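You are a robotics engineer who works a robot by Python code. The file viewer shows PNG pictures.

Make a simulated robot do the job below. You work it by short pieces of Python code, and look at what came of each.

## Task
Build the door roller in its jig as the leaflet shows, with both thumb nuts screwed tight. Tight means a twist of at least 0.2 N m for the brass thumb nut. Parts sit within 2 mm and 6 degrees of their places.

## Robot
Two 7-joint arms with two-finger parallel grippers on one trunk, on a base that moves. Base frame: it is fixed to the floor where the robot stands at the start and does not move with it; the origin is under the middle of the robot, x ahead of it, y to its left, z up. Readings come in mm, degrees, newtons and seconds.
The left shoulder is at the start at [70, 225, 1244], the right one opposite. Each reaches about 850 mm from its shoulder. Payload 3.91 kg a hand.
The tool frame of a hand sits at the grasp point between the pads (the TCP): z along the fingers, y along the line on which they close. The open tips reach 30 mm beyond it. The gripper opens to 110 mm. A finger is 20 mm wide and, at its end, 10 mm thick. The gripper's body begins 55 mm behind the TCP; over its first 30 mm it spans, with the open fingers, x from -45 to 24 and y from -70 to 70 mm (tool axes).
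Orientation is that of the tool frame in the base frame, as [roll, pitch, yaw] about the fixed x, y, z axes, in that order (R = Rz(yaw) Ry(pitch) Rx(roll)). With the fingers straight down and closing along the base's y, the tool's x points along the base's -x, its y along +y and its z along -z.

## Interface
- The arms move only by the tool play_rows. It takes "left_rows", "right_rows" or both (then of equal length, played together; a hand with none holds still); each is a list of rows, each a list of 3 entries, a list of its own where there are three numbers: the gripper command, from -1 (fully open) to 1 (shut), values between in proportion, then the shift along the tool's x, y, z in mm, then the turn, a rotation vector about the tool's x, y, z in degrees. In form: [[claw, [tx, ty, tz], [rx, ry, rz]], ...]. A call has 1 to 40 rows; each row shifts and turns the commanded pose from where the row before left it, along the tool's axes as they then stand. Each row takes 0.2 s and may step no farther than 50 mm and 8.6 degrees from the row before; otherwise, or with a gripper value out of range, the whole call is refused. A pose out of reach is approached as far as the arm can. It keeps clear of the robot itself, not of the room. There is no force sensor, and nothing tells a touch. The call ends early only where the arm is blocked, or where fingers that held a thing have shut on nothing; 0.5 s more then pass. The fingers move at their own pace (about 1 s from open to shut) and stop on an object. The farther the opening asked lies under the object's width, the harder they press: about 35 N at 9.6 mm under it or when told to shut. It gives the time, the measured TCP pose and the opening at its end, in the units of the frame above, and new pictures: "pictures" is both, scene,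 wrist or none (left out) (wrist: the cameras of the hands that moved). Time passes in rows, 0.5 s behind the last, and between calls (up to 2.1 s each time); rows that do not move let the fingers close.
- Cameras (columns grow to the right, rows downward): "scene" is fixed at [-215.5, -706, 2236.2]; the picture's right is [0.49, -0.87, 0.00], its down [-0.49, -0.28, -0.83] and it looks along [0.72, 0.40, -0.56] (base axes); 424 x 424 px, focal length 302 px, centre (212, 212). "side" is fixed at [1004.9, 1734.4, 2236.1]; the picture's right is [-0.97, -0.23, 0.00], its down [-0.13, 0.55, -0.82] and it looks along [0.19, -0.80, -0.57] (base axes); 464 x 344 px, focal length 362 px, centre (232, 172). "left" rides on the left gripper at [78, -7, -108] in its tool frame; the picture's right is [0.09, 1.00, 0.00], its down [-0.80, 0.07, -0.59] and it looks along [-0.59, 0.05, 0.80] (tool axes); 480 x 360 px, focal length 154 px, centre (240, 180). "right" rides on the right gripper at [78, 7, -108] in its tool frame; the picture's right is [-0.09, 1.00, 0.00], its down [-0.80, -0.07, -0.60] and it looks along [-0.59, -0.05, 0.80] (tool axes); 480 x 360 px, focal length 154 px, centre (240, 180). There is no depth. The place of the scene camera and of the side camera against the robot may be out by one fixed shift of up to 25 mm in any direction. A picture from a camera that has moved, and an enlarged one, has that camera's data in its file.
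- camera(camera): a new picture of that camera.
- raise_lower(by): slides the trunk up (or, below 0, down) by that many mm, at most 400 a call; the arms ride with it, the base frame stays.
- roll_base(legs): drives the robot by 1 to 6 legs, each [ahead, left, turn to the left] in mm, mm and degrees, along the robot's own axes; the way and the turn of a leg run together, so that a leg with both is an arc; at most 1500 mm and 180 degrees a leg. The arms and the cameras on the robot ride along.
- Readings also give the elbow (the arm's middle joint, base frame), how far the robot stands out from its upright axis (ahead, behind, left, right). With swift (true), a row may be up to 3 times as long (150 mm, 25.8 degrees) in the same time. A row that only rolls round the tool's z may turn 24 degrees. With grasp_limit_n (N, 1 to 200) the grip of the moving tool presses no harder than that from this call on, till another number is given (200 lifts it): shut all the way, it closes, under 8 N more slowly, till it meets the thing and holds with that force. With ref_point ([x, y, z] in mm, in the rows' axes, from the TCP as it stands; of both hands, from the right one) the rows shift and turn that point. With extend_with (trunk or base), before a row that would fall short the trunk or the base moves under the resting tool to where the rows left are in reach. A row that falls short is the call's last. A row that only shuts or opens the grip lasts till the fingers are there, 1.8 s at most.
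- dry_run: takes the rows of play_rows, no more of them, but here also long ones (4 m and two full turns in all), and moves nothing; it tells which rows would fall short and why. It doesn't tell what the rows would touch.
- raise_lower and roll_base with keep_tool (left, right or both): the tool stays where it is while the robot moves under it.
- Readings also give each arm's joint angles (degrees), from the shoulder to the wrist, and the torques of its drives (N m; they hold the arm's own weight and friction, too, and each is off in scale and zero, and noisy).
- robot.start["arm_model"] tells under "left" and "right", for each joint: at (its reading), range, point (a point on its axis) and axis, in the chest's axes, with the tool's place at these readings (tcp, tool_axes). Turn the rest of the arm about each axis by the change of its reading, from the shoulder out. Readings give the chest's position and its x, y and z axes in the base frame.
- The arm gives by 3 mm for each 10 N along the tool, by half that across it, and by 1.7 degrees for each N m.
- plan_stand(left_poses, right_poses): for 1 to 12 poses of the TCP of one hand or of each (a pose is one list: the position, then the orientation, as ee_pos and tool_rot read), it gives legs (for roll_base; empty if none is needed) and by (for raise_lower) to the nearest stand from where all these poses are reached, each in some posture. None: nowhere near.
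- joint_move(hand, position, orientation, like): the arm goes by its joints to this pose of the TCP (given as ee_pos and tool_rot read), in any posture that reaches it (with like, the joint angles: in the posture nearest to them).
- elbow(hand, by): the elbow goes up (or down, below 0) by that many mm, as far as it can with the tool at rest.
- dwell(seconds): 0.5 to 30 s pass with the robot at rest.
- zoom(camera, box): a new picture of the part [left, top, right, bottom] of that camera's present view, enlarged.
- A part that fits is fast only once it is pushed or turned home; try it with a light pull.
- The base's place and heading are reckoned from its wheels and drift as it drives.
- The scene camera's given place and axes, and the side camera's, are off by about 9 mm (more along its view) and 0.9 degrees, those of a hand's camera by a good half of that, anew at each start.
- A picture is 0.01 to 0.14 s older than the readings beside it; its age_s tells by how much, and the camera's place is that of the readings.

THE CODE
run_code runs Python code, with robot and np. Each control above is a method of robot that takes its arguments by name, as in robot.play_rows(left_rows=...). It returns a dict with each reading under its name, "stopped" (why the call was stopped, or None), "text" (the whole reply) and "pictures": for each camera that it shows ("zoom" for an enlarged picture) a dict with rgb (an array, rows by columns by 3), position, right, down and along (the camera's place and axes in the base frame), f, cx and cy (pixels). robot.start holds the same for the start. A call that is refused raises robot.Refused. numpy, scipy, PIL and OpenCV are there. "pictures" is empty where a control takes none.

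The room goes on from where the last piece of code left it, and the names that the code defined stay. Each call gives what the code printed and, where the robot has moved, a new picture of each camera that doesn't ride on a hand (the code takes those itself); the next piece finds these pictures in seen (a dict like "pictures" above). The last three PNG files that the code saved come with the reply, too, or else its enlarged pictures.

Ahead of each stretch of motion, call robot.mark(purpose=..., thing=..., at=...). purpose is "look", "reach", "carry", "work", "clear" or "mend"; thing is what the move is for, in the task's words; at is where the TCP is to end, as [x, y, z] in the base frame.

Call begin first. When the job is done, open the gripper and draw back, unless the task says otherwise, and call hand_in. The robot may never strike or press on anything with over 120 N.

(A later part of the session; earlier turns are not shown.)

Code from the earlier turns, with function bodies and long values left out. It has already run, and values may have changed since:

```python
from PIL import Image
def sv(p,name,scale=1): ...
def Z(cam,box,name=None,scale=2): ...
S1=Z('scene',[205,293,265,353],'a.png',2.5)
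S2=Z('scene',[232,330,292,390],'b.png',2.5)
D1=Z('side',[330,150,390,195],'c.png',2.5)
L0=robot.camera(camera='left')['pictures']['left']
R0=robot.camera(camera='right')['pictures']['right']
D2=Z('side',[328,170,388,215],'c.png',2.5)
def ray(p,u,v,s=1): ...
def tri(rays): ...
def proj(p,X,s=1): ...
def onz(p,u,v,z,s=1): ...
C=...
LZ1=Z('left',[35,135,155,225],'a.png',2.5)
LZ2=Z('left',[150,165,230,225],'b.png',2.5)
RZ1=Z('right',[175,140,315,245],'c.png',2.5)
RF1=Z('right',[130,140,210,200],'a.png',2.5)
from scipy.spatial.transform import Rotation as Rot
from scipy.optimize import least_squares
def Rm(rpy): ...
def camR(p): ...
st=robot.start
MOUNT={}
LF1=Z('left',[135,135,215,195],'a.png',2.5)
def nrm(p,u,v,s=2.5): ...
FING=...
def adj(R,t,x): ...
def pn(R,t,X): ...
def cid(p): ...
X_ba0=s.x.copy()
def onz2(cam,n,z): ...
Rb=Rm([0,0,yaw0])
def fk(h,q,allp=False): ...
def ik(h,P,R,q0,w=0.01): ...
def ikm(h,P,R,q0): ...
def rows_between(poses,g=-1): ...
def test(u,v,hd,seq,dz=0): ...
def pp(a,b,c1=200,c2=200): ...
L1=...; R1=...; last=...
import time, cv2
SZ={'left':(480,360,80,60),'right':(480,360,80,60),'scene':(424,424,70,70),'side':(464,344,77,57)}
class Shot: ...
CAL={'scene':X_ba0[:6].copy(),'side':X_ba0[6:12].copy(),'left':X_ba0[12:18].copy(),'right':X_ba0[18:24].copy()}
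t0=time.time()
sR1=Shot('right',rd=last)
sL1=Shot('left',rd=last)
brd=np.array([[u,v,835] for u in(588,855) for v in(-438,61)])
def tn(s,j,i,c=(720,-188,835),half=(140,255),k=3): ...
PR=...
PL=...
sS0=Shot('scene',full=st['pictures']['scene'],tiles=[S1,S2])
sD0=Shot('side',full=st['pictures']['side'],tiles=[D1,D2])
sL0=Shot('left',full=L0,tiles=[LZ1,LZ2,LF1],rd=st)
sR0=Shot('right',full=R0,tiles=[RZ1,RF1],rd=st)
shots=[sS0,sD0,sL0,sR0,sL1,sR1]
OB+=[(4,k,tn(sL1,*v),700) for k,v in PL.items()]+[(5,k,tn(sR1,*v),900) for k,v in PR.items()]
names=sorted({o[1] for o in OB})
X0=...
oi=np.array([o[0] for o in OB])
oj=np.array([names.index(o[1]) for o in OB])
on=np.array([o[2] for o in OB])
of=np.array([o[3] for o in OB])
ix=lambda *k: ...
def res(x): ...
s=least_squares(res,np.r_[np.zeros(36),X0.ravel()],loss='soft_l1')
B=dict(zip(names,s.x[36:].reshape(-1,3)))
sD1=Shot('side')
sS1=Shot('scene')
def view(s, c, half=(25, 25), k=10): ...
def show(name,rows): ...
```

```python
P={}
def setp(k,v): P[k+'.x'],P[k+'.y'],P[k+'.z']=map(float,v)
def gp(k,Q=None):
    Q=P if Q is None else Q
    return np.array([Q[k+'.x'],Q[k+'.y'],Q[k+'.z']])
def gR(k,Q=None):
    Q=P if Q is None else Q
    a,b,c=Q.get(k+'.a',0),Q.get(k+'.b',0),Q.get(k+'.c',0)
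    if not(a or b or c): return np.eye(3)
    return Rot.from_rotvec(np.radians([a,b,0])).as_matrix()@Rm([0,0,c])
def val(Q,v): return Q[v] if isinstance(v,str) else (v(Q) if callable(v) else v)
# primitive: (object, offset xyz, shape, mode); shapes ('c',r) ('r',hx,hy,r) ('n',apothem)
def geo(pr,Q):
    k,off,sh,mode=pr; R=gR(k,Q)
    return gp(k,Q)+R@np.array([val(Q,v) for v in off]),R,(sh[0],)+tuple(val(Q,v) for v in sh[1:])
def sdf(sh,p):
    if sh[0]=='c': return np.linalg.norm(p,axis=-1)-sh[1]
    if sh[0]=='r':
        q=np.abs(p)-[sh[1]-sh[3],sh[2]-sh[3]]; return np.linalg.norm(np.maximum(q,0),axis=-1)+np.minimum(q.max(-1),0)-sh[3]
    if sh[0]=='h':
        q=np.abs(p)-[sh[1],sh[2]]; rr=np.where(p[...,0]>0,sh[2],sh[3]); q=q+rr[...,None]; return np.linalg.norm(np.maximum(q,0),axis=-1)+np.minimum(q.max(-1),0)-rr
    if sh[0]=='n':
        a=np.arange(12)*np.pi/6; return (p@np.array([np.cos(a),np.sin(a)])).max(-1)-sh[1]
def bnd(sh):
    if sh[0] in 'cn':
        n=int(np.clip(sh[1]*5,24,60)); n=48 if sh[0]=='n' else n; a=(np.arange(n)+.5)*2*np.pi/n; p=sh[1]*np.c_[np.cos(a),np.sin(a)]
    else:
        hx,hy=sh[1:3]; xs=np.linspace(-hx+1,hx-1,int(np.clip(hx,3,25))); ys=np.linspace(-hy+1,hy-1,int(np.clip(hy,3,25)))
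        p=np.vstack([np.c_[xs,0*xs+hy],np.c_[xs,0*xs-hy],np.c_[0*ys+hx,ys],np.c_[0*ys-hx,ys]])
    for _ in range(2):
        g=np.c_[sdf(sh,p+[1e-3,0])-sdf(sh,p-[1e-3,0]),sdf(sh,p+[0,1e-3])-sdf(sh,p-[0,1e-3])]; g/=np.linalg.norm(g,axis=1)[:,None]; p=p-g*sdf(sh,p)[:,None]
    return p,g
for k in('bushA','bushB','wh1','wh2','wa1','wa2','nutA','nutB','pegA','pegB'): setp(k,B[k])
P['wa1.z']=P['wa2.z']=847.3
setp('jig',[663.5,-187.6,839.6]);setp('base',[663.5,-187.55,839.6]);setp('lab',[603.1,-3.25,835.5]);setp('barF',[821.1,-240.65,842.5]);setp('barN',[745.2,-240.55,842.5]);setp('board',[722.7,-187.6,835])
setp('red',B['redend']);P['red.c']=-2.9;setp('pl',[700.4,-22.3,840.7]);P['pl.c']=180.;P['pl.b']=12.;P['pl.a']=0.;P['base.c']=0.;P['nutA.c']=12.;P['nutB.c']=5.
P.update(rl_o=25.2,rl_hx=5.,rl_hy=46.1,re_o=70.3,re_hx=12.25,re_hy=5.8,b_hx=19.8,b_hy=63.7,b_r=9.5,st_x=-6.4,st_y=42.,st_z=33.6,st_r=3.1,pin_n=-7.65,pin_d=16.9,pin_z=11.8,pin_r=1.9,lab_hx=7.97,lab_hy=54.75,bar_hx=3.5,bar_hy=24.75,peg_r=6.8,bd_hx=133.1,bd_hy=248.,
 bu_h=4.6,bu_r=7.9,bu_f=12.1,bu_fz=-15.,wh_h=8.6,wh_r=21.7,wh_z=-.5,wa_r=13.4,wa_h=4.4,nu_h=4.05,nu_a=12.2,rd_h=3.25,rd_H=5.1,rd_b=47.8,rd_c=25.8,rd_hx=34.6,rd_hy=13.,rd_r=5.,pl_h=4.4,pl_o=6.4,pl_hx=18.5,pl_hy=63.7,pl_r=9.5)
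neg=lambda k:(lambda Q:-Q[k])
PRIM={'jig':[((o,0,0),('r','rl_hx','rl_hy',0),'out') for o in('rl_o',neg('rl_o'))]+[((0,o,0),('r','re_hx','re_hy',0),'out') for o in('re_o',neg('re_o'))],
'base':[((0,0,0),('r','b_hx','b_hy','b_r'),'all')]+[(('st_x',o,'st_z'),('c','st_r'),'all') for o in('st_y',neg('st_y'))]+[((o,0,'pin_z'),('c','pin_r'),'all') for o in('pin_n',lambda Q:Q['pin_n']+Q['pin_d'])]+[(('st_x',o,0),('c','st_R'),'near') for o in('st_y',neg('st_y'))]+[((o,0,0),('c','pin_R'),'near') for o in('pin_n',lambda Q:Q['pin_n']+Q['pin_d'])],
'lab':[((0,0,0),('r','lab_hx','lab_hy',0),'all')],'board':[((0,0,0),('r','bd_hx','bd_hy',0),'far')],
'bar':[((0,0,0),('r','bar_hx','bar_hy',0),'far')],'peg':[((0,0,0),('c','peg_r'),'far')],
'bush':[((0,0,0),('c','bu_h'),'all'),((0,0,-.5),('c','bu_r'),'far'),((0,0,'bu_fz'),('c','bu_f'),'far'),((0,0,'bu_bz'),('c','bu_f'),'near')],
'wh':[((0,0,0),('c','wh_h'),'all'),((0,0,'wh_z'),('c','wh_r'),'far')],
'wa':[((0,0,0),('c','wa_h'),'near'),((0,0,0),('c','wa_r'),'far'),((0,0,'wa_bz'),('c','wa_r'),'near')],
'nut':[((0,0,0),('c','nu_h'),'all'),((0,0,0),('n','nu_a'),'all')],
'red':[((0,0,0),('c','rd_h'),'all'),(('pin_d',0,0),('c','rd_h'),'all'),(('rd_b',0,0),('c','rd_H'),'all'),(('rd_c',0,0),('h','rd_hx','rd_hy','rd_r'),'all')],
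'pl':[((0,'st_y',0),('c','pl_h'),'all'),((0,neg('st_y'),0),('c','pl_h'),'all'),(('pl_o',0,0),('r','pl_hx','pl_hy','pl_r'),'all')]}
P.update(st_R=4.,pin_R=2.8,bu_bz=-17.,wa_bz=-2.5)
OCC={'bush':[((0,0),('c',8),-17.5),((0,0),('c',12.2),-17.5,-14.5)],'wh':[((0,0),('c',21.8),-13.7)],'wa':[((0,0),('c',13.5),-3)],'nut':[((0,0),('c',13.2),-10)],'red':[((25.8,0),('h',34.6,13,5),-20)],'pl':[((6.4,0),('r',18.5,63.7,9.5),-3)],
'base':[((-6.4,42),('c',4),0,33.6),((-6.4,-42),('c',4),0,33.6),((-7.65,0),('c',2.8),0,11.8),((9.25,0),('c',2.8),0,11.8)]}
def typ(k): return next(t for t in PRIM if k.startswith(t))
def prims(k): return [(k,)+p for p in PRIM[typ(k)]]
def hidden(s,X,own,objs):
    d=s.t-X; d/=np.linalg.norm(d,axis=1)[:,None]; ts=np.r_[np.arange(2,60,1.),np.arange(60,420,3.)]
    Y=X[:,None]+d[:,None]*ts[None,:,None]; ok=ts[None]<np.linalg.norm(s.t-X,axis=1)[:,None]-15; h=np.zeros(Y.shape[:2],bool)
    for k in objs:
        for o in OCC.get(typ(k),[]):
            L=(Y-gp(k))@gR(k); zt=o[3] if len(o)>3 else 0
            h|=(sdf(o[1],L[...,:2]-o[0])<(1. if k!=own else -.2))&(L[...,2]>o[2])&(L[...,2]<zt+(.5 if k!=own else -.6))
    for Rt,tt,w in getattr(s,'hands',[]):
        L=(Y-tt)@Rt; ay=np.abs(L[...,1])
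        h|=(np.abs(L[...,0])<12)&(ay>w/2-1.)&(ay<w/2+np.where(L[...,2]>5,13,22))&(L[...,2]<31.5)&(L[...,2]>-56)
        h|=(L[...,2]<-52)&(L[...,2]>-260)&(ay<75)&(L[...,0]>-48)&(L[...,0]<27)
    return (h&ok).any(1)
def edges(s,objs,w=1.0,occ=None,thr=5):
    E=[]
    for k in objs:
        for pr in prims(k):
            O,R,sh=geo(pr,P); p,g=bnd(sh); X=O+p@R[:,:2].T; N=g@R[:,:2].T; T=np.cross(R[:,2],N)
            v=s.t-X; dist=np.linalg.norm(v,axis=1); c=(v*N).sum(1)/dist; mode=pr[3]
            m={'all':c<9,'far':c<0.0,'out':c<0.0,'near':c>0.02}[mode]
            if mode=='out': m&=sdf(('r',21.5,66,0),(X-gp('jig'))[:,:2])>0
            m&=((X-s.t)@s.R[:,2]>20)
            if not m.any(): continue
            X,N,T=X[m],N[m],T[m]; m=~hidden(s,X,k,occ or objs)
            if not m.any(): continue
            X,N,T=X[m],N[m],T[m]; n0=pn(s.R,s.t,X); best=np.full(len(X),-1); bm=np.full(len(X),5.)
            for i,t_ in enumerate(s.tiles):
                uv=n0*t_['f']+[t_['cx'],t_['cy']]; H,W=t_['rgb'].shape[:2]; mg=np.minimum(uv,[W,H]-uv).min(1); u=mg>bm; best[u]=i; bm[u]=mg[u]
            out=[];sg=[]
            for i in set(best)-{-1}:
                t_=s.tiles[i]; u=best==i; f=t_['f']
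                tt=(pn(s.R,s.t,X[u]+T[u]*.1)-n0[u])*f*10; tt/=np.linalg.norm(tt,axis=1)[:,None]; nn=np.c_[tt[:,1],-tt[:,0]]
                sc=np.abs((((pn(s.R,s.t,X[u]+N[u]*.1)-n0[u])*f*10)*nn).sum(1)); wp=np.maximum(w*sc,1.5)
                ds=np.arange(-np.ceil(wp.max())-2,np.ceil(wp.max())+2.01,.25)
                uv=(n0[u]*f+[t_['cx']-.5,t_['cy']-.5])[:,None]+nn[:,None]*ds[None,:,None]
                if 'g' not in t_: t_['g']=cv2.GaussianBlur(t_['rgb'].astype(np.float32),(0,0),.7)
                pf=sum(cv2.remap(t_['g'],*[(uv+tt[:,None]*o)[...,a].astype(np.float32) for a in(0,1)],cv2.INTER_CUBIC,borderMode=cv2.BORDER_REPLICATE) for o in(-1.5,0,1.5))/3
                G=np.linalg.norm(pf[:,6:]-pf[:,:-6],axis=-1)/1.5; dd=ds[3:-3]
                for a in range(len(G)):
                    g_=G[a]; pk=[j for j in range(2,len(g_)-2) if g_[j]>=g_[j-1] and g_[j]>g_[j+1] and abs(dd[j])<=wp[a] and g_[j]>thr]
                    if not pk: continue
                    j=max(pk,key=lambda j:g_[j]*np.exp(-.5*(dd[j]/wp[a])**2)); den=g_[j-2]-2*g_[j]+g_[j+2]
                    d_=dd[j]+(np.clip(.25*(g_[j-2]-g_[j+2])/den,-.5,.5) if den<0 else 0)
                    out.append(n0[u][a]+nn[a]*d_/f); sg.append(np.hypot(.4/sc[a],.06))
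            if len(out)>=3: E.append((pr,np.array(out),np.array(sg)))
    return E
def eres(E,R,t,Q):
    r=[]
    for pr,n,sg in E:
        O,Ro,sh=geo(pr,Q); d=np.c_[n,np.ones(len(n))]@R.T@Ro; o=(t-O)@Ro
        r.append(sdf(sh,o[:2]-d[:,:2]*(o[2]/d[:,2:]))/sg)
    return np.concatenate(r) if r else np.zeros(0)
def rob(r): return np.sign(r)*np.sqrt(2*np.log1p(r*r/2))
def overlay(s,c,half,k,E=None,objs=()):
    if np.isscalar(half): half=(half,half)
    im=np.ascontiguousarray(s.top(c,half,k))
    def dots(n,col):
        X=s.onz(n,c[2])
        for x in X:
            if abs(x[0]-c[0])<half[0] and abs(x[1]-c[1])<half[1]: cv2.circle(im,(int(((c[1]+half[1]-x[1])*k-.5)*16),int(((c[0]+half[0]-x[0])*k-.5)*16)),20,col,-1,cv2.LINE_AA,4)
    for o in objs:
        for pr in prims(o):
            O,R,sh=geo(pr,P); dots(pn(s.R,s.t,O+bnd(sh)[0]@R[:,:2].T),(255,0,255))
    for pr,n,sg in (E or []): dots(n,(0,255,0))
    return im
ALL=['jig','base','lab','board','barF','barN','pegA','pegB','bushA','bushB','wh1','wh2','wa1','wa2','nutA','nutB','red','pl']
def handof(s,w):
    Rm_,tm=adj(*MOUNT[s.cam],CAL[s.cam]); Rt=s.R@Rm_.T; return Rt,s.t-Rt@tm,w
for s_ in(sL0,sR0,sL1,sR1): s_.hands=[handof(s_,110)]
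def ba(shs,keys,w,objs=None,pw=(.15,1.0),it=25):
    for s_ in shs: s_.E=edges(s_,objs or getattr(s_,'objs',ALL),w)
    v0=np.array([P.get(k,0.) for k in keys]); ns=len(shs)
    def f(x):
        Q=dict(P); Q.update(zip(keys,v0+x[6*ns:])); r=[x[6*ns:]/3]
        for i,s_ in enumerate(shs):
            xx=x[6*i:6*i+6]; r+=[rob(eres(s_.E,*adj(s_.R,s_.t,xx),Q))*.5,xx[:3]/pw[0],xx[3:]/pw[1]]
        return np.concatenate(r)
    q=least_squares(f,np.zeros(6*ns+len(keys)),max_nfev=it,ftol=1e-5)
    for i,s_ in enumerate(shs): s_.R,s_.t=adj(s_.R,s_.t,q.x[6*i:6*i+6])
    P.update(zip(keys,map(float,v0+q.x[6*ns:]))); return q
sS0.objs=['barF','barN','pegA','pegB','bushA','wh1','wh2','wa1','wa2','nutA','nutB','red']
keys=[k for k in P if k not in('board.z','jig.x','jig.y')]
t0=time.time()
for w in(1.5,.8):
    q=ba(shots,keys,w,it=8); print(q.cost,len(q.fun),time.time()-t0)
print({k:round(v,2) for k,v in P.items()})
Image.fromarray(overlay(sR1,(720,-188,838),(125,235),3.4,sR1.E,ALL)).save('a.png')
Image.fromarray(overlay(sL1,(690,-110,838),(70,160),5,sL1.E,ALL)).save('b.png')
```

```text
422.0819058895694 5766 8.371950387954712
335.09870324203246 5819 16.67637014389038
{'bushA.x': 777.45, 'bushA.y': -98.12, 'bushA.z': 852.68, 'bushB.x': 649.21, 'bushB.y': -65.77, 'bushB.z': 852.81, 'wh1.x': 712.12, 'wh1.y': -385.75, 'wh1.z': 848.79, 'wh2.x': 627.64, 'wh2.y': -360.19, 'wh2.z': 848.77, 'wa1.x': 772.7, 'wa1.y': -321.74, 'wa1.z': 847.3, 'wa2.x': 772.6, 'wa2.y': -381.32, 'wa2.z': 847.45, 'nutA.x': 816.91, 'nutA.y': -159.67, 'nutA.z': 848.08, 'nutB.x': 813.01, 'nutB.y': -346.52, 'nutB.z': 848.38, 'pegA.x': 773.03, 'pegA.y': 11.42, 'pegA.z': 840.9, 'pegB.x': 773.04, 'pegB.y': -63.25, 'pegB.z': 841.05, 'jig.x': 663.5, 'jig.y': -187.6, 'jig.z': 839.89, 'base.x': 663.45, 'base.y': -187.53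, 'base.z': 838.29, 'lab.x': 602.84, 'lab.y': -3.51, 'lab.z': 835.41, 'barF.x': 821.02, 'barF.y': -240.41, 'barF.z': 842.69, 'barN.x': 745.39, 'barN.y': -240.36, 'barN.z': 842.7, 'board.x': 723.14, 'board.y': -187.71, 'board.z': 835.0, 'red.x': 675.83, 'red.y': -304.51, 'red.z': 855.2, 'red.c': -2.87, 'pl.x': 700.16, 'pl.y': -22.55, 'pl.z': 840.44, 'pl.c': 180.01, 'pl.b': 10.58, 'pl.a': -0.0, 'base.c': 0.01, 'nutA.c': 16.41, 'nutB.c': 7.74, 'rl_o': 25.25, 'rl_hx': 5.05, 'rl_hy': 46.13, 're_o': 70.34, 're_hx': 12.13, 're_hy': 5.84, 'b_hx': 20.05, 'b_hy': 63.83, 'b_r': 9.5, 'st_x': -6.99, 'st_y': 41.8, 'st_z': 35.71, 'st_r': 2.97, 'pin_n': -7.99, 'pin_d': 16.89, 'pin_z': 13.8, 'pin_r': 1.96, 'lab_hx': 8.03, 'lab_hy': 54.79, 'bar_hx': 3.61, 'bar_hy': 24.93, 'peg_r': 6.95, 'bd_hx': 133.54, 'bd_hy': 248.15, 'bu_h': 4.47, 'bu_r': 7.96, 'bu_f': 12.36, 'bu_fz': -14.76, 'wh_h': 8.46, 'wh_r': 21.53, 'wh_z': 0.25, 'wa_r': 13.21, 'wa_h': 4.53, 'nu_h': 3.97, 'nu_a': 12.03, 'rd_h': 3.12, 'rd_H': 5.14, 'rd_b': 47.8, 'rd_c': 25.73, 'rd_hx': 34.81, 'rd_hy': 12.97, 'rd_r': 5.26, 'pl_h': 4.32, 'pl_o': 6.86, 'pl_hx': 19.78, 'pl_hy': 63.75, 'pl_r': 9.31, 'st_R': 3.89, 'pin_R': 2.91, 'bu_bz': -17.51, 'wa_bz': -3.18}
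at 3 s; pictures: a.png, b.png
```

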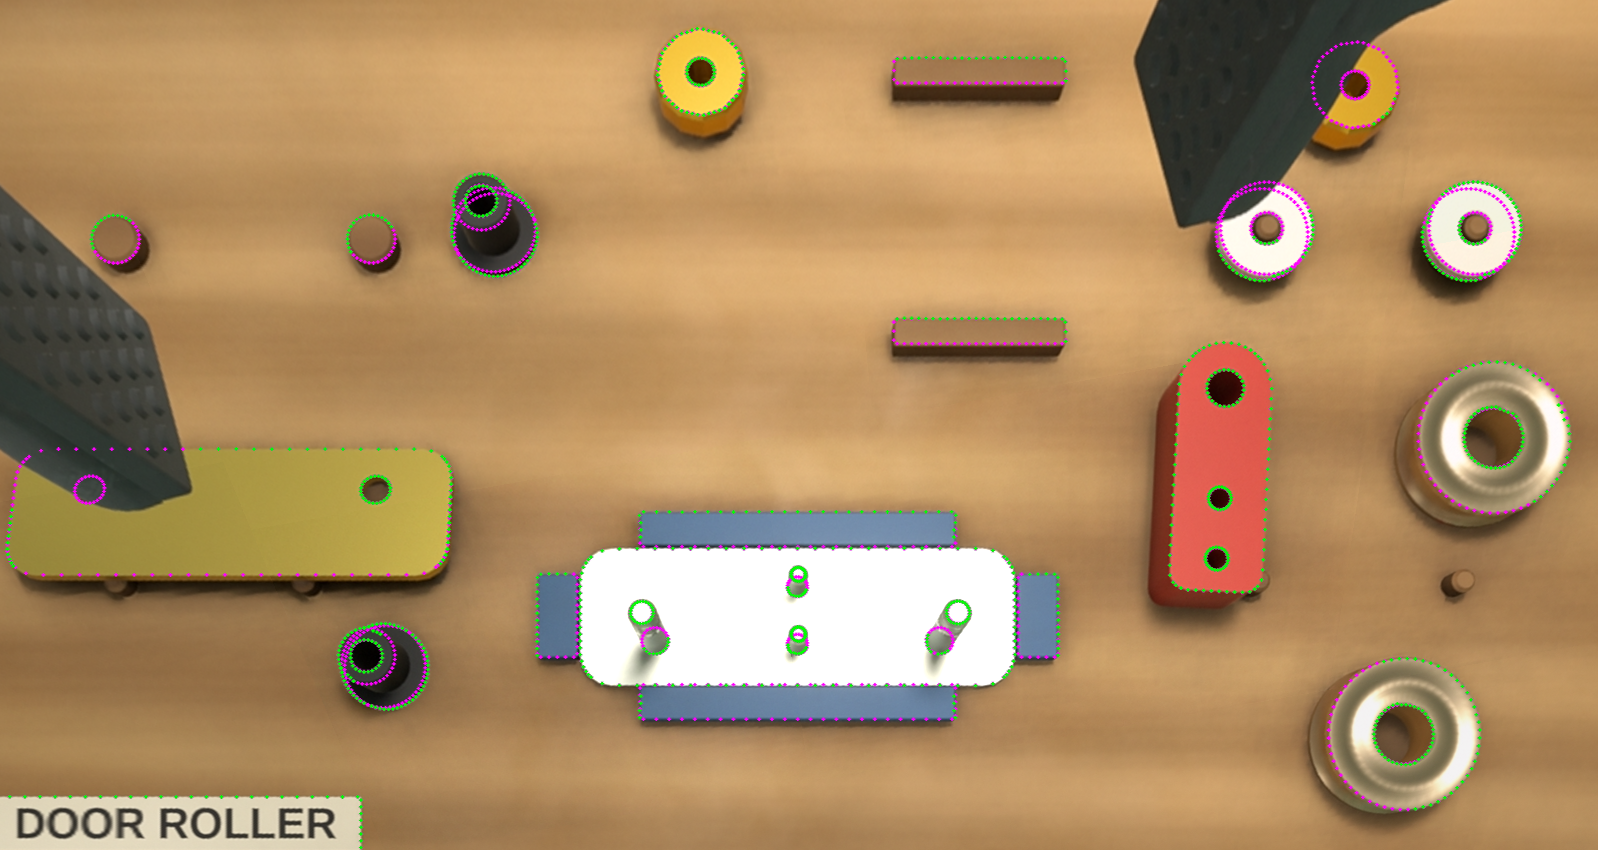

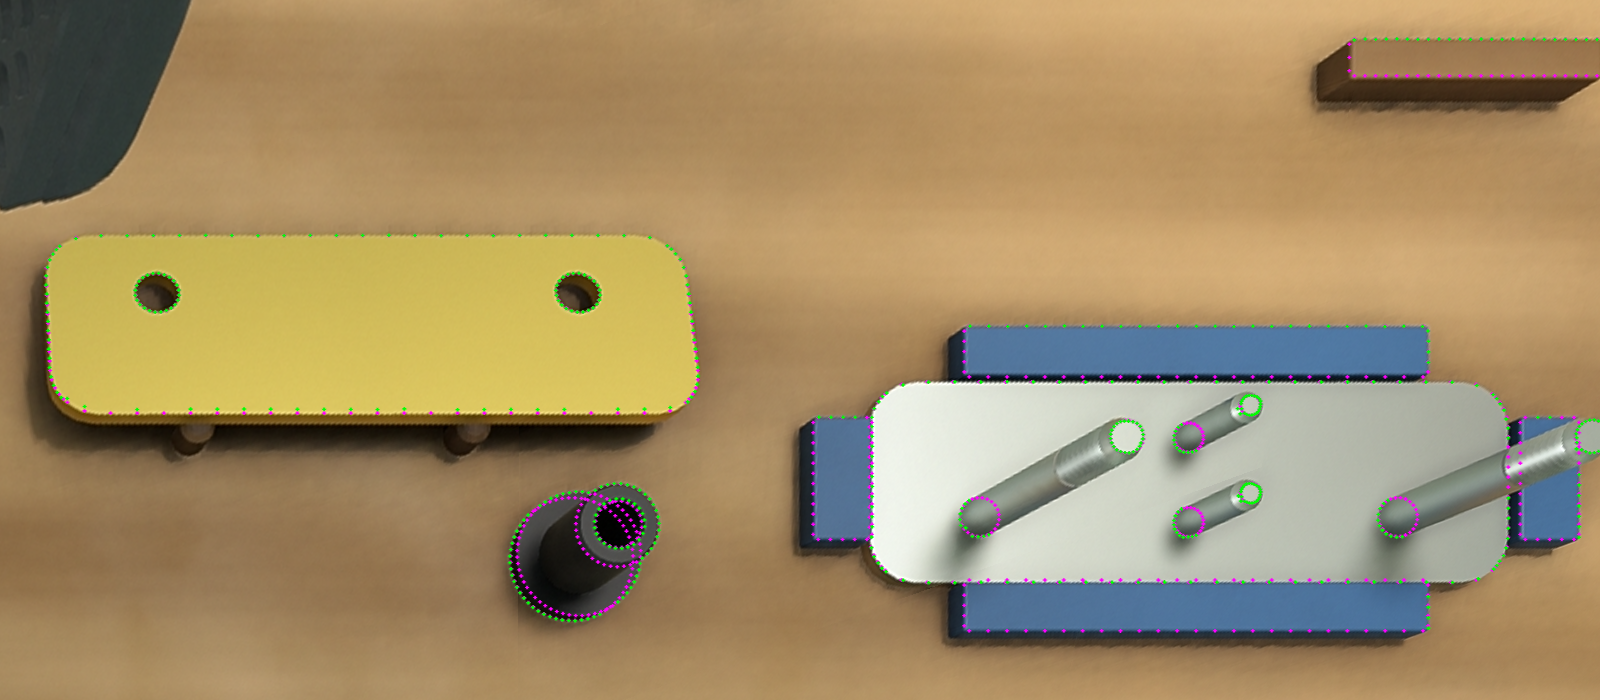

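```python
sc=1.0045; c0=np.array([663.5,-187.6,835.])
for k in ALL: setp(k,c0+(gp(k)-c0)*sc)
for k in P:
    if '.' not in k: P[k]*=sc
for s_ in shots: s_.t=c0+(s_.t-c0)*sc
P.update(st_y=42.,pin_d=17.,rd_b=48.,pl_hx=20.,pl_o=7.); P['pl.b']=12.5
keys=[k for k in P if k not in('board.z','jig.x','jig.y','st_y','pin_d','rd_b','pl_hx','pl_o')]
for w in(1.,.6):
    q=ba(shots,keys,w,it=8); print(q.cost,len(q.fun))
print({k:round(v,2) for k,v in P.items()})
for s_ in(sL0,sL1,sR0,sR1):
    print(s_.cam,np.degrees(Rot.from_matrix(s_.R0.T@s_.R).as_rotvec()),s_.R0.T@(s_.t-s_.t0),s_.t)
    h=s_.cam;Rt=Rb.T@Rm(s_.rd[h+'_tool_rot']); t=Rb.T@np.array(s_.rd[h+'_ee_pos']); print('   via ee',np.degrees(Rot.from_matrix(MOUNT[h][0].T@Rt.T@s_.R).as_rotvec()),Rt.T@(s_.t-t))
HE={}
for h,ss in(('left',(sL0,sL1)),('right',(sR0,sR1))):
    rv=np.mean([np.degrees(Rot.from_matrix(s_.R0.T@s_.R).as_rotvec()) for s_ in ss],0)
    f=lambda x: np.r_[np.concatenate([(pn(*adj(*MOUNT[h],x[:6]),np.array(Pt)*[x[6],1,1])-n)*925/0.5 for Pt,n in FING[h]]),(x[:3]-rv)/.1]
    q=least_squares(f,np.r_[np.zeros(6),1]); HE[h]=adj(*MOUNT[h],q.x[:6]); print(h,q.x,q.fun[:8],HE[h][1])
```

```text
307.8515259340915 5891
292.93897251753134 5878
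{'bushA.x': 778.1, 'bushA.y': -97.71, 'bushA.z': 852.88, 'bushB.x': 649.29, 'bushB.y': -65.22, 'bushB.z': 852.98, 'wh1.x': 712.49, 'wh1.y': -386.66, 'wh1.z': 849.0, 'wh2.x': 627.62, 'wh2.y': -360.97, 'wh2.z': 848.96, 'wa1.x': 773.35, 'wa1.y': -322.36, 'wa1.z': 847.43, 'wa2.x': 773.29, 'wa2.y': -382.22, 'wa2.z': 847.56, 'nutA.x': 817.74, 'nutA.y': -159.53, 'nutA.z': 848.29, 'nutB.x': 813.86, 'nutB.y': -347.22, 'nutB.z': 848.54, 'pegA.x': 773.64, 'pegA.y': 12.31, 'pegA.z': 841.08, 'pegB.x': 773.66, 'pegB.y': -62.68, 'pegB.z': 841.24, 'jig.x': 663.5, 'jig.y': -187.6, 'jig.z': 839.97, 'base.x': 663.6, 'base.y': -187.52, 'base.z': 838.41, 'lab.x': 602.69, 'lab.y': -2.69, 'lab.z': 835.5, 'barF.x': 821.78, 'barF.y': -240.61, 'barF.z': 842.85, 'barN.x': 745.82, 'barN.y': -240.59, 'barN.z': 842.83, 'board.x': 723.54, 'board.y': -187.75, 'board.z': 835.0, 'red.x': 676.05, 'red.y': -305.03, 'red.z': 855.4, 'red.c': -2.87, 'pl.x': 700.44, 'pl.y': -21.8, 'pl.z': 840.62, 'pl.c': 180.0, 'pl.b': 10.56, 'pl.a': 0.0, 'base.c': 0.01, 'nutA.c': 17.1, 'nutB.c': 8.38, 'rl_o': 25.45, 'rl_hx': 5.16, 'rl_hy': 46.4, 're_o': 70.67, 're_hx': 12.35, 're_hy': 5.88, 'b_hx': 20.14, 'b_hy': 64.12, 'b_r': 9.55, 'st_x': -7.04, 'st_y': 42.0, 'st_z': 35.89, 'st_r': 2.98, 'pin_n': -8.06, 'pin_d': 17.0, 'pin_z': 13.87, 'pin_r': 1.97, 'lab_hx': 8.07, 'lab_hy': 55.04, 'bar_hx': 3.74, 'bar_hy': 25.06, 'peg_r': 6.97, 'bd_hx': 134.27, 'bd_hy': 249.36, 'bu_h': 4.48, 'bu_r': 8.01, 'bu_f': 12.42, 'bu_fz': -14.8, 'wh_h': 8.5, 'wh_r': 21.53, 'wh_z': 0.59, 'wa_r': 13.3, 'wa_h': 4.52, 'nu_h': 3.98, 'nu_a': 12.08, 'rd_h': 3.13, 'rd_H': 5.17, 'rd_b': 48.0, 'rd_c': 25.85, 'rd_hx': 34.97, 'rd_hy': 13.03, 'rd_r': 5.27, 'pl_h': 4.34, 'pl_o': 7.0, 'pl_hx': 20.0, 'pl_hy': 64.03, 'pl_r': 9.51, 'st_R': 3.9, 'pin_R': 2.91, 'bu_bz':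 -17.57, 'wa_bz': -3.17}
left [ 0.58  0.26 -0.15] [-1.83 -2.7  -1.64] [ 299.14   -1.95 1196.11]
   via ee [ 0.58  0.26 -0.15] [  79.47   -9.8  -107.71]
left [ 0.61  0.19 -0.19] [-2.22 -3.59 -3.62] [ 512.01  119.27 1195.68]
   via ee [ 0.63  0.27 -0.12] [  79.26   -9.34 -108.44]
right [-0.49 -0.05 -0.52] [ 0.45  1.89 11.45] [ 365.91 -301.84 1189.5 ]
   via ee [-0.49 -0.05 -0.52] [ 69.95   7.29 -98.57]
right [-0.17  0.1  -0.58] [ 0.66  2.33 12.19] [ 582.54 -180.73 1190.85]
   via ee [-0.1   0.08 -0.38] [  67.9     6.96 -101.41]
left [ 0.59  0.18  0.09 -1.93 -3.26 -0.11  0.97] [ 0.38 -0.27 -0.33 -0.73  0.83  0.53 -0.97  0.49] [  79.     -9.85 -106.15]
right [-0.3  -0.03 -0.23 -1.09  3.23 13.23  0.95] [-0.55 -0.56  0.49 -0.76  0.55  0.78 -0.5   0.46] [ 67.96   5.56 -97.95]
at 3 s; pictures: none, as the robot has not moved
```

```python
def TR(cd): return Rm([180,0,cd])
def toolof(s):
    Rm_,tm=HE[s.cam]; Rt=s.R@Rm_.T; return Rt,s.t-Rt@tm
def gw(w): return float(np.clip(1-w/55,-1,1))
H={'R':toolof(sR1)[0],'p':toolof(sR1)[1],'g':-1.}
LOG=[]
def curve(pts,rad=25):
    pts=[np.array(p,float) for p in pts]; out=[pts[0]]
    for a,b,c in zip(pts[:-2],pts[1:-1],pts[2:]):
        la,lc=np.linalg.norm(a-b),np.linalg.norm(c-b)
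        ra=min(rad,la*(.9 if a is pts[0] else .5)); rc=min(rad,lc*(.9 if c is pts[-1] else .5))
        A=b+(a-b)/la*ra; Cc=b+(c-b)/lc*rc
        out+=[(1-t)**2*A+2*t*(1-t)*b+t*t*Cc for t in np.linspace(0,1,12)]
    return np.array(out+[pts[-1]])
def plan(pts,R=None,g=None,v=30,rad=25,rot=(0,1),gat=0.,n=None,turn=None):
    cv=curve([H['p']]+list(pts),rad); S=np.r_[0,np.cumsum(np.linalg.norm(np.diff(cv,axis=0),axis=1)+1e-9)]
    R=H['R'] if R is None else R
    tz=0 if turn is None else turn
    rv=Rot.from_matrix((Rm([0,0,tz])@H['R']).T@R).as_rotvec(); ang=np.degrees(np.linalg.norm(rv))+abs(tz)
    n=n or max(2,int(np.ceil(S[-1]/v*1.5)))
    while True:
        t=np.arange(n+1)/n; fr=t*t*(3-2*t); fq=np.clip((fr-rot[0])/(rot[1]-rot[0]),0,1)
        if np.diff(fq).max()*ang<8.4 and np.diff(fr).max()*S[-1]<49: break
        n+=1
    ps=[(np.array([np.interp(a*S[-1],S,cv[:,i]) for i in range(3)]),Rm([0,0,tz*b])@H['R']@Rot.from_rotvec(rv*b).as_matrix()) for a,b in zip(fr,fq)]
    rows=rows_between(ps,H['g'])
    if g is not None:
        for r_,a in zip(rows,fr[1:]):
            if a>=gat: r_[0]=g
    return rows,ps[-1]
def play(rows,end=None,**kw):
    global last
    r=robot.play_rows(right_rows=rows,**kw); last=r
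    if end is not None: H['p'],H['R']=end
    H['g']=rows[-1][0]
    print('rows',len(rows),'stopped',r['stopped'],'t',r['clock'],'aim',H['p'],'read',Rb.T@np.array(r['right_ee_pos']),'w',r['right_width'],'\n q',r['right_joint angles'],'tq',r['right_joint torques'])
    return r
def move(pts,R=None,g=None,lim=None,**kw):
    rows,end=plan(pts,R,g,**kw); return play(rows,end,**({'grasp_limit_n':lim} if lim else {}))
def grow(g): return [float(g),[0,0,0],[0,0,0]]
def desc(R):
    z=R[:,2]; return 'cd %.2f lean(u,v) %.2f %.2f'%(np.degrees(np.arctan2(R[1,0],R[0,0]))%360,np.degrees(z[0]),np.degrees(z[1]))
FIX=['jig','lab','barF','barN','pegA','pegB']
def outline(k): 
    return np.vstack([(lambda O,R,sh:O+bnd(sh)[0]@R[:,:2].T)(*geo(pr,P)) for pr in prims(k)])
def tile_for(s,objs,mx=14):
    W,Hh,w,h=SZ[s.cam]; X=np.vstack([outline(k) for k in objs]); X=X[(X-s.t)@s.R[:,2]>20]; X=X[~hidden(s,X,None,[])]
    uv=s.px(X); uv=uv[(uv>3).all(1)&(uv<[W-3,Hh-3]).all(1)]
    for t_ in s.tiles:
        q=(uv-[s.full['cx'],s.full['cy']])/s.full['f']*t_['f']+[t_['cx'],t_['cy']]; uv=uv[~((q>18).all(1)&(q<[W-18,Hh-18]).all(1))]
    xs=np.arange(0,W-w+1,2);ys=np.arange(0,Hh-h+1,2)
    for _ in range(mx):
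        if len(uv)<6: break
        ax=(uv[:,0,None]>xs+3)&(uv[:,0,None]<xs+w-3); ay=(uv[:,1,None]>ys+3)&(uv[:,1,None]<ys+h-3); cnt=ax.T.astype(float)@ay
        I,J=np.where(cnt==cnt.max()); b=np.argmin((I-I.mean())**2+(J-J.mean())**2); i,j=I[b],J[b]
        if cnt[i,j]<6: break
        s.tiles.append(Z(s.cam,[xs[i],ys[j],xs[i]+w,ys[j]+h])); uv=uv[~(ax[:,i]&ay[:,j])]
def locate(s,objs,ws=(3,1.5,.7,.5)):
    for w in ws:
        if s.cam=='right': s.hands=[toolof(s)+(s.w,)]
        s.E=edges(s,objs,w,occ=ALL)
        f=lambda x:np.r_[rob(eres(s.E,*adj(s.R,s.t,x),P)/max(1,w*2))*.5,x[:3]/1,x[3:]/3]
        q=least_squares(f,np.zeros(6)); s.R,s.t=adj(s.R,s.t,q.x)
    r=eres(s.E,s.R,s.t,P); s.q=(len(r),round(float(np.median(np.abs(r))),2),round(float((np.abs(r)<1.5).mean()),2)); s.P=dict(P)
def look(skip=(),first=(),mx=12):
    s=Shot('right',rd=last); s.w=last['right_width']; s.aim=(H['R'].copy(),H['p'].copy())
    s.R,s.t=H['R']@HE['right'][0],H['p']+H['R']@HE['right'][1]; s.hands=[(H['R'],H['p'],s.w)]
    s.objs=[k for k in ALL if k not in skip]
    for k in first: tile_for(s,[k],4)
    tile_for(s,s.objs,mx); locate(s,s.objs); Rt,p=toolof(s); LOG.append(s)
    print('seen',p,desc(Rt),'| minus aim',p-H['p'],'| minus read',p-Rb.T@np.array(last['right_ee_pos']),s.q)
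    return s
def accept(s): H['R'],H['p']=toolof(s)
def mark(purpose,thing,p): robot.mark(purpose=purpose,thing=thing,at=[round(float(v),1) for v in Rb@np.array(p,float)])
print(H['p'],desc(H['R']))
tg=np.r_[gp('bushB')[:2],897]
rows,end=plan([tg+[0,0,50],tg],TR(195),gw(36),v=40,rad=45)
print(robot.dry_run(right_rows=rows)['text'])
mark('reach','black bush',np.r_[tg[:2],872]); play(rows,end)
s=look(first=['bushB'])
Image.fromarray(overlay(s,(690,-110,838),(110,150),5,s.E,ALL)).save('a.png'); sv(s.full,'b.png',2)
```

```text
[ 648.96 -168.73 1092.43] cd 194.94 lean(u,v) -0.39 -0.08
every row is in reach
rows 9 stopped None t 5.4 aim [649.29 -65.22 897.  ] read [650.77 -66.55 895.8 ] w 35.7 
 q [-50.6, 130.3, 21.1, 122.7, -46.9, 2.5, 148.9] tq [11.53, 4.47, 4.47, -0.96, -0.14, -0.17, 0.21]
seen [649.23 -64.95 898.64] cd 194.91 lean(u,v) 0.05 -0.09 | minus aim [-0.06  0.27  1.64] | minus read [-1.55  1.6   2.84] (722, 0.44, 0.92)
at 5 s; pictures: scene, side, a.png, b.png
```

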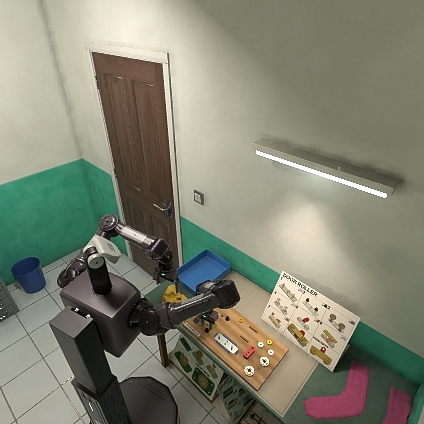

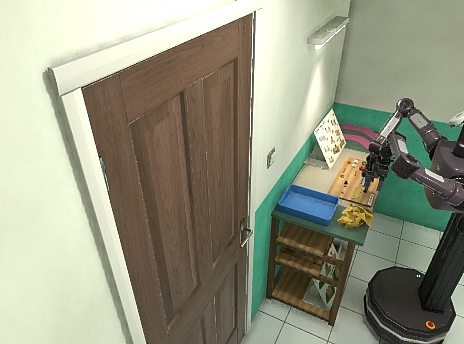

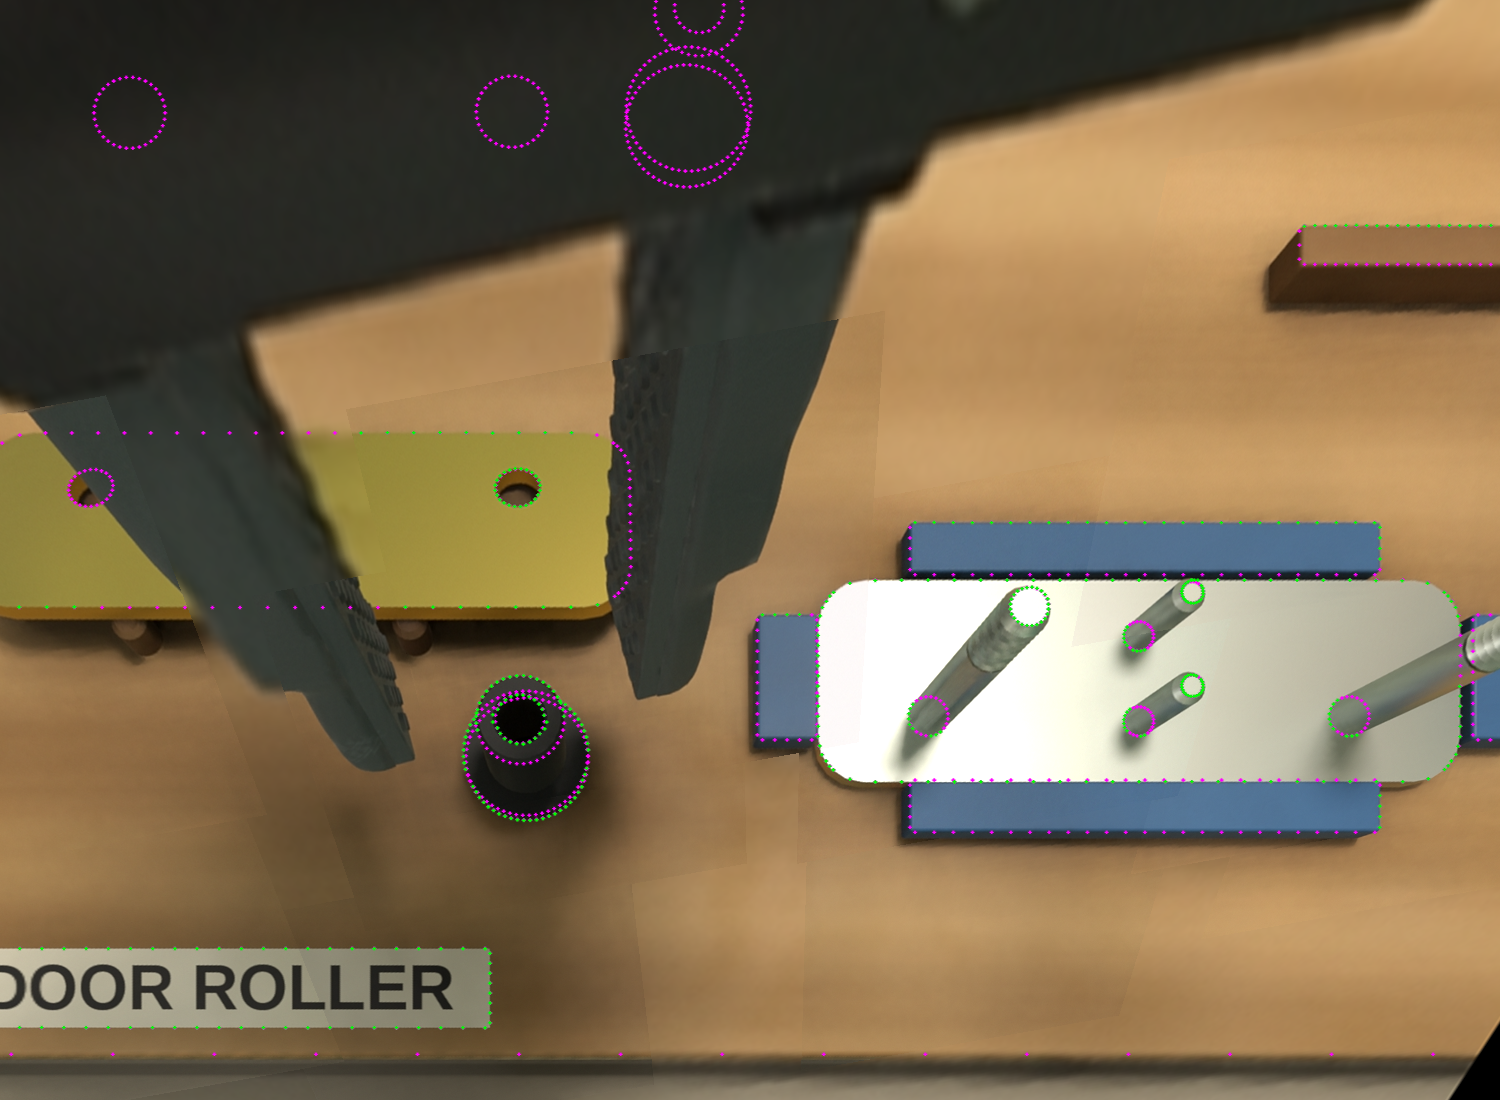

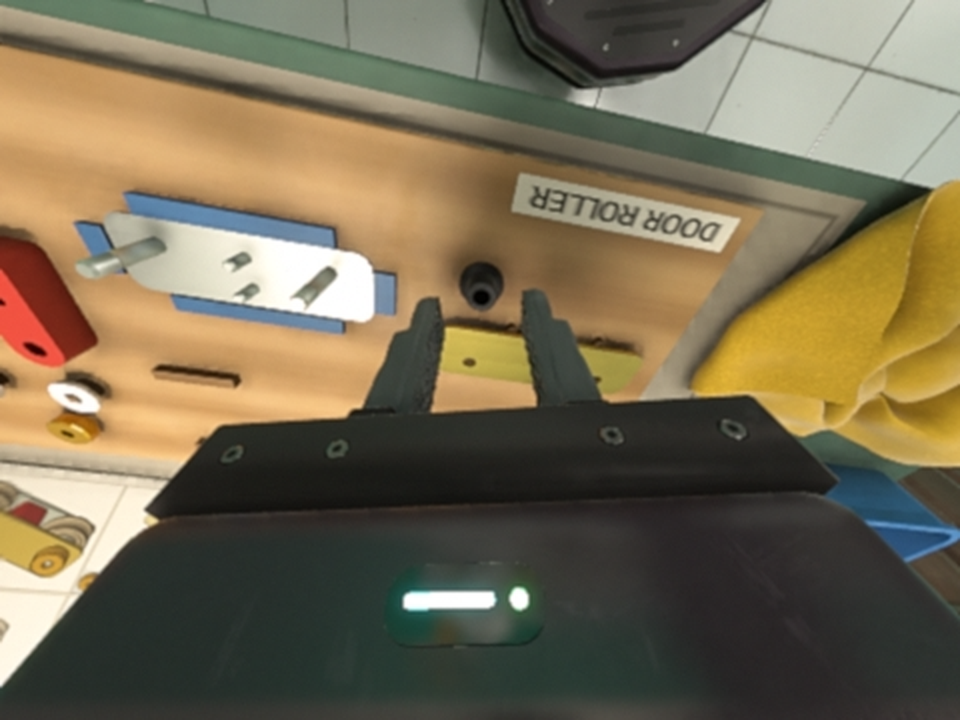

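```python
LL=[sL1]
def lookL(skip=(),pts=(),mx=5):
    s=Shot('left',rd=last); s.R,s.t=LL[-1].R.copy(),LL[-1].t.copy(); s.hands=[toolof(s)+(110,),(H['R'],H['p'],last['right_width'])]
    s.objs=[k for k in ALL if k not in skip]
    for c,r in pts: s.grab(c,r)
    tile_for(s,s.objs,mx); locate(s,s.objs); LL.append(s); print('left cam',s.t,s.q); return s
def viewo(s,c,half,k,pts=(),lines=(),E=None):
    if np.isscalar(half): half=(half,half)
    im=np.ascontiguousarray(view(s,c,half,k)); c=np.array(c,float); a=c-s.t; D=np.linalg.norm(a); a/=D; r=np.cross(a,[0,0,1.]); r/=np.linalg.norm(r); d=np.cross(a,r)
    def px(X):
        v=np.array(X)-s.t; v=v*D/(v@a); return (int(np.clip(((v@r+half[1])*k-.5)*16,-1e6,1e6)),int(np.clip(((v@d+half[0])*k-.5)*16,-1e6,1e6)))
    for X in pts: cv2.circle(im,px(X),20,(255,0,255),-1,cv2.LINE_AA,4)
    for A,Bq in lines: cv2.line(im,px(A),px(Bq),(0,255,255),1,cv2.LINE_AA,4)
    for pr,n,sg in (E or []):
        for X in s.onz(n,c[2]): cv2.circle(im,px(X),18,(0,255,0),-1,cv2.LINE_AA,4)
    return im
def padlines(R,p,w,hw=9.7):
    L=[]
    for y in(-w/2,w/2):
        q=[p+R@np.array(v) for v in([hw,y,5],[hw,y,30],[-hw,y,30],[-hw,y,5])]; L+=list(zip(q[:-1],q[1:]))
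    return L
accept(s); tip=H['p']+H['R'][:,2]*30
sl=lookL(pts=[(tip,25)]); s.grab(tip,25)
show('a.png',[[viewo(x,tip,(22,38),15,lines=padlines(H['R'],H['p'],s.w))] for x in(s,sl)])
def dry(seq,**kw):
    ps=[(H['p'],H['R'])]+[(np.array(p,float),TR(c) if np.isscalar(c) else c) for p,c in seq]
    return robot.dry_run(right_rows=rows_between(ps,H['g']),**kw)['text']
def stud(side): return gp('base')+gR('base')@np.array([P['st_x'],42. if side=='L' else -42.,P['st_z']])
at=lambda p,z:np.r_[p[:2],z]
print(dry([(at(gp('bushB'),872),195),(at(gp('bushB'),920),195),(at(stud('L'),920),195),(at(stud('L'),875),195),(at(stud('L'),920),195),(at(gp('bushA'),910),195),(at(gp('bushA'),872),195),(at(gp('bushA'),920),195),(at(stud('R'),920),195),(at(stud('R'),875),195),(at(stud('R'),920),195),(at(gp('wh1'),910),195),(at(gp('wh1'),866),195),(at(gp('nutB'),868),195)]))
print(last['text'])
```

```text
left cam [ 511.05  118.64 1196.16] (365, 0.3, 0.99)
every row is in reach
clock: 5.4
left_ee_pos: [605.2, -1.3, 1088.4]
left_tool_rot: [180.0, -0.1, -179.7]
left_width: 110.0
left_joint angles: [114.6, 3.6, -93.0, 100.9, -83.8, 23.7, -171.9]
left_joint torques: [12.4, 2.68, 5.8, -3.76, 0.07, 0.09, 0.04]
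left_elbow: [577.0, 289.9, 1367.3]
right_ee_pos: [614.0, -225.7, 895.8]
right_tool_rot: [-180.0, 0.2, -179.7]
right_width: 35.7
right_joint angles: [-50.6, 130.3, 21.1, 122.7, -46.9, 2.5, 148.9]
right_joint torques: [11.53, 4.47, 4.47, -0.96, -0.14, -0.17, 0.21]
right_elbow: [474.7, -383.0, 1353.3]
right joints allow a turn about the tool's z of: [30.0, -320.0]
trunk travel left (down, up): [-739.0, 201.0]
robot x, y, heading: [233.6, 65.2, 0.4]
stands out: [428.0, 265.0, 286.0, 533.0]
chest position: [239.2, 60.9, 1242.9]
chest axes: [[1.0, 0.0058, -0.0037], [-0.0058, 1.0, 0.0017], [0.0038, -0.0017, 1.0]]
at 5 s; pictures: scene, side, a.png
```

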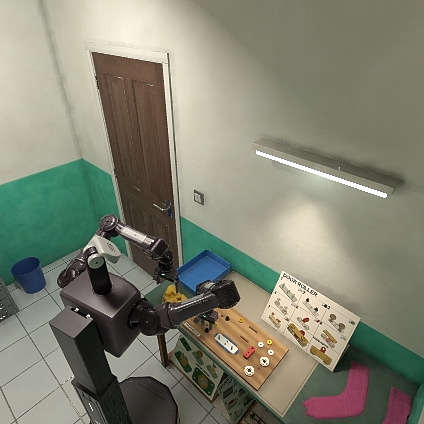

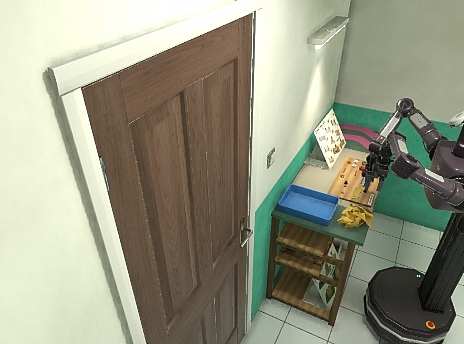

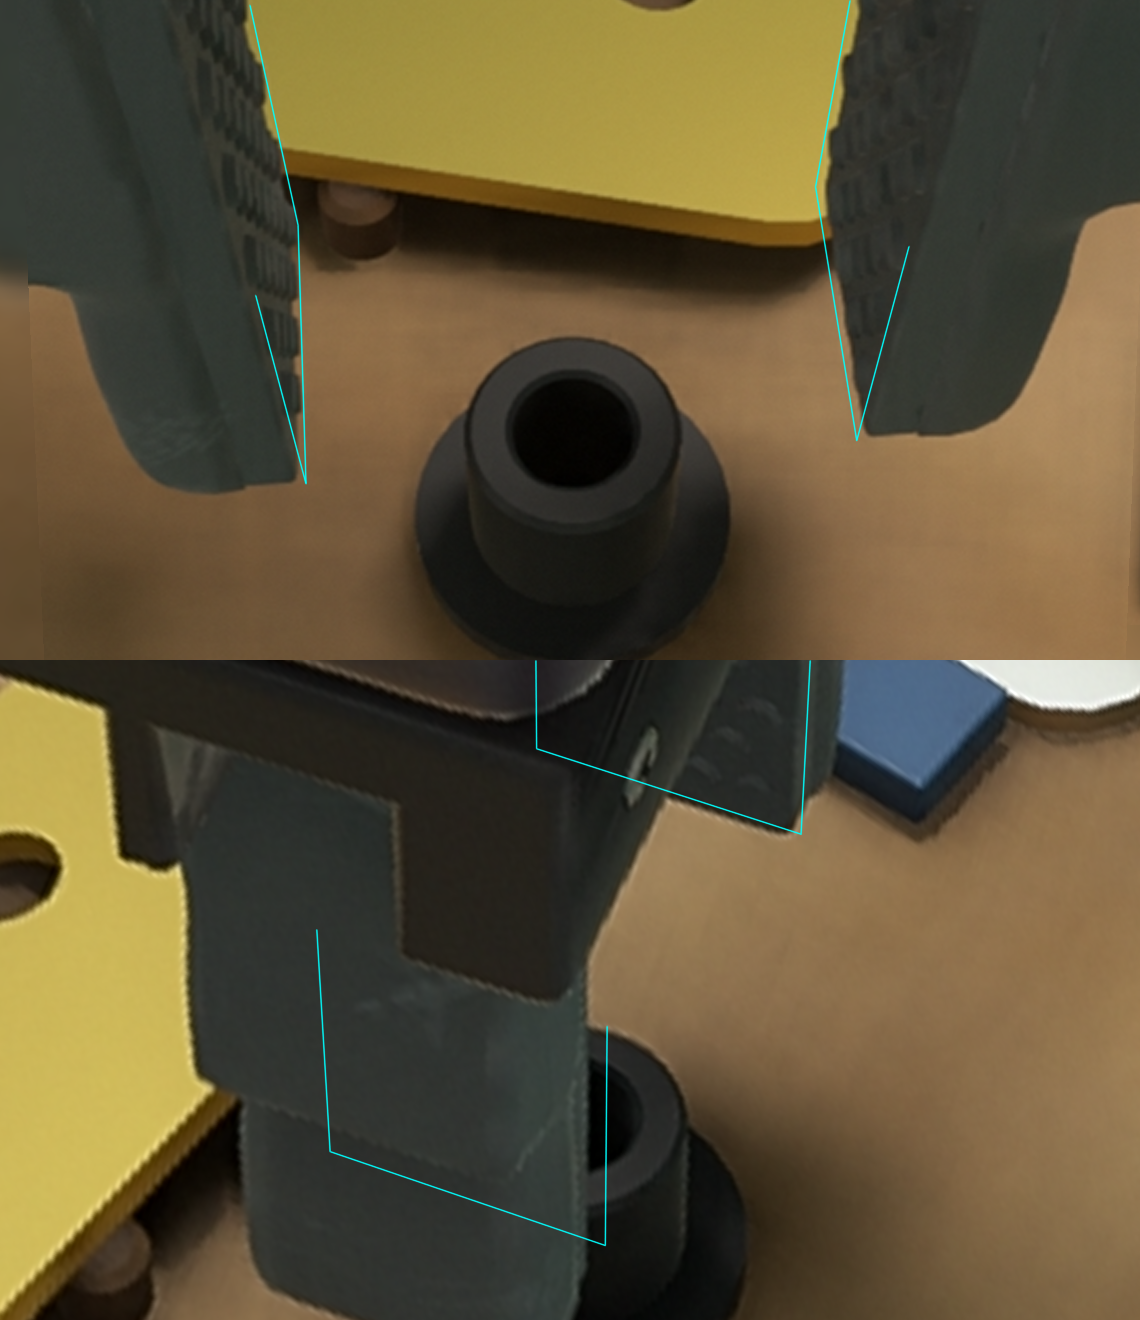

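```python
def vn(s,c,half,k,j,i):
    if np.isscalar(half): half=(half,half)
    c=np.array(c,float); a=c-s.t; a/=np.linalg.norm(a); r=np.cross(a,[0,0,1.]); r/=np.linalg.norm(r); d=np.cross(a,r)
    return pn(s.R,s.t,c+r*(j/k-half[1])+d*(i/k-half[0]))
FR=FING['right']+[((10,35.7/2,30),vn(s,tip,(22,38),15,297,481)),((10,-35.7/2,30),vn(s,tip,(22,38),15,866,437))]
rv=np.mean([np.degrees(Rot.from_matrix(s_.R0.T@s_.R).as_rotvec()) for s_ in(sR0,sR1,s)]+[np.degrees(Rot.from_matrix(MOUNT['right'][0].T@(Rb.T@Rm(s_.rd['right_tool_rot'])).T@s_.R).as_rotvec()) for s_ in(sR1,s)],0)
f=lambda x: np.r_[np.concatenate([(pn(*adj(*MOUNT['right'],x[:6]),np.array(Pt)*[x[6],1,1]+[0,np.sign(Pt[1])*x[7],0])-n)*925/0.5 for Pt,n in FR]),(x[:3]-rv)/.07]
q=least_squares(f,np.r_[np.zeros(6),1,0]); HE['right']=adj(*MOUNT['right'],q.x[:6]); print(rv,q.x,q.fun,HE['right'][1])
accept(s); print(H['p'],desc(H['R']))
im0=viewo(sl,tip,(22,38),15,lines=padlines(H['R'],H['p'],s.w+2*q.x[7]))
tg=at(gp('bushB'),872)
rows,end=plan([at(tg,886),tg],TR(195),v=12)
play(rows+[grow(1)],end,grasp_limit_n=25)
s=look(skip=['bushB'],first=['bushB'])
def fitobj(k,shs,dof='xyz',ws=(1.5,.8,.5),sg=None):
    keys=[k+'.'+d for d in dof]; v00=np.array([P.get(a,0.) for a in keys]); sg=np.array([(sg or {}).get(d,3.) for d in dof])
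    for w in ws:
        Es=[edges(x,[k],w,occ=ALL) for x in shs]; v0=np.array([P.get(a,0.) for a in keys])
        def f(x):
            Q=dict(P); Q.update(zip(keys,v0+x)); return np.concatenate([rob(eres(E,x_.R,x_.t,Q)/max(1,2*w))*.5 for E,x_ in zip(Es,shs)]+[(v0+x-v00)/sg])
        q=least_squares(f,np.zeros(len(keys))); P.update(zip(keys,map(float,v0+q.x)))
    sd=np.sqrt(np.diag(np.linalg.inv(q.jac.T@q.jac)))
    print(k,dof,v0+q.x,'moved',v0+q.x-v00,'sd',sd,'n',[sum(len(e[1]) for e in E) for E in Es],'med',[round(float(np.median(np.abs(eres(E,x.R,x.t,P)))),2) if E else None for E,x in zip(Es,shs)])
    return Es
accept(s); Es=fitobj('bushB',[s]); print('in tool',H['R'].T@(gp('bushB')-H['p']))
show('a.png',[[viewo(s,gp('bushB')-[0,0,8],(22,38),15,pts=outline('bushB'),E=Es[0],lines=padlines(H['R'],H['p'],s.w))],[im0]])
```

```text
[-0.23  0.01 -0.49] [-0.21 -0.04 -0.26 -1.05  3.8  10.88  0.96  0.91] [-0.65 -0.97  0.22 -1.02  0.39  0.99 -0.6   0.77  0.29 -0.06  0.32  0.2
  0.24 -0.78  3.27] [  68.89    5.69 -100.17]
[650.3  -64.79 896.51] cd 194.89 lean(u,v) 0.13 -0.05
rows 5 stopped None t 8.4 aim [649.29 -65.22 872.  ] read [648.54 -66.3  871.8 ] w 14.6 
 q [-55.7, 131.2, 21.4, 120.6, -43.9, 0.4, 148.3] tq [11.31, 4.77, 4.42, -0.87, -0.05, -0.15, 0.18]
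seen [648.43 -65.02 872.04] cd 194.90 lean(u,v) -0.19 0.16 | minus aim [-0.86  0.2   0.04] | minus read [-0.11  1.27  0.24] (486, 0.53, 0.88)
bushB xyz [648.5  -64.88 854.45] moved [-0.78  0.34  1.47] sd [0.19 0.07 0.35] n [45] med [0.58]
in tool [-0.15  0.06 17.6 ]
at 8 s; pictures: scene, side, a.png
```

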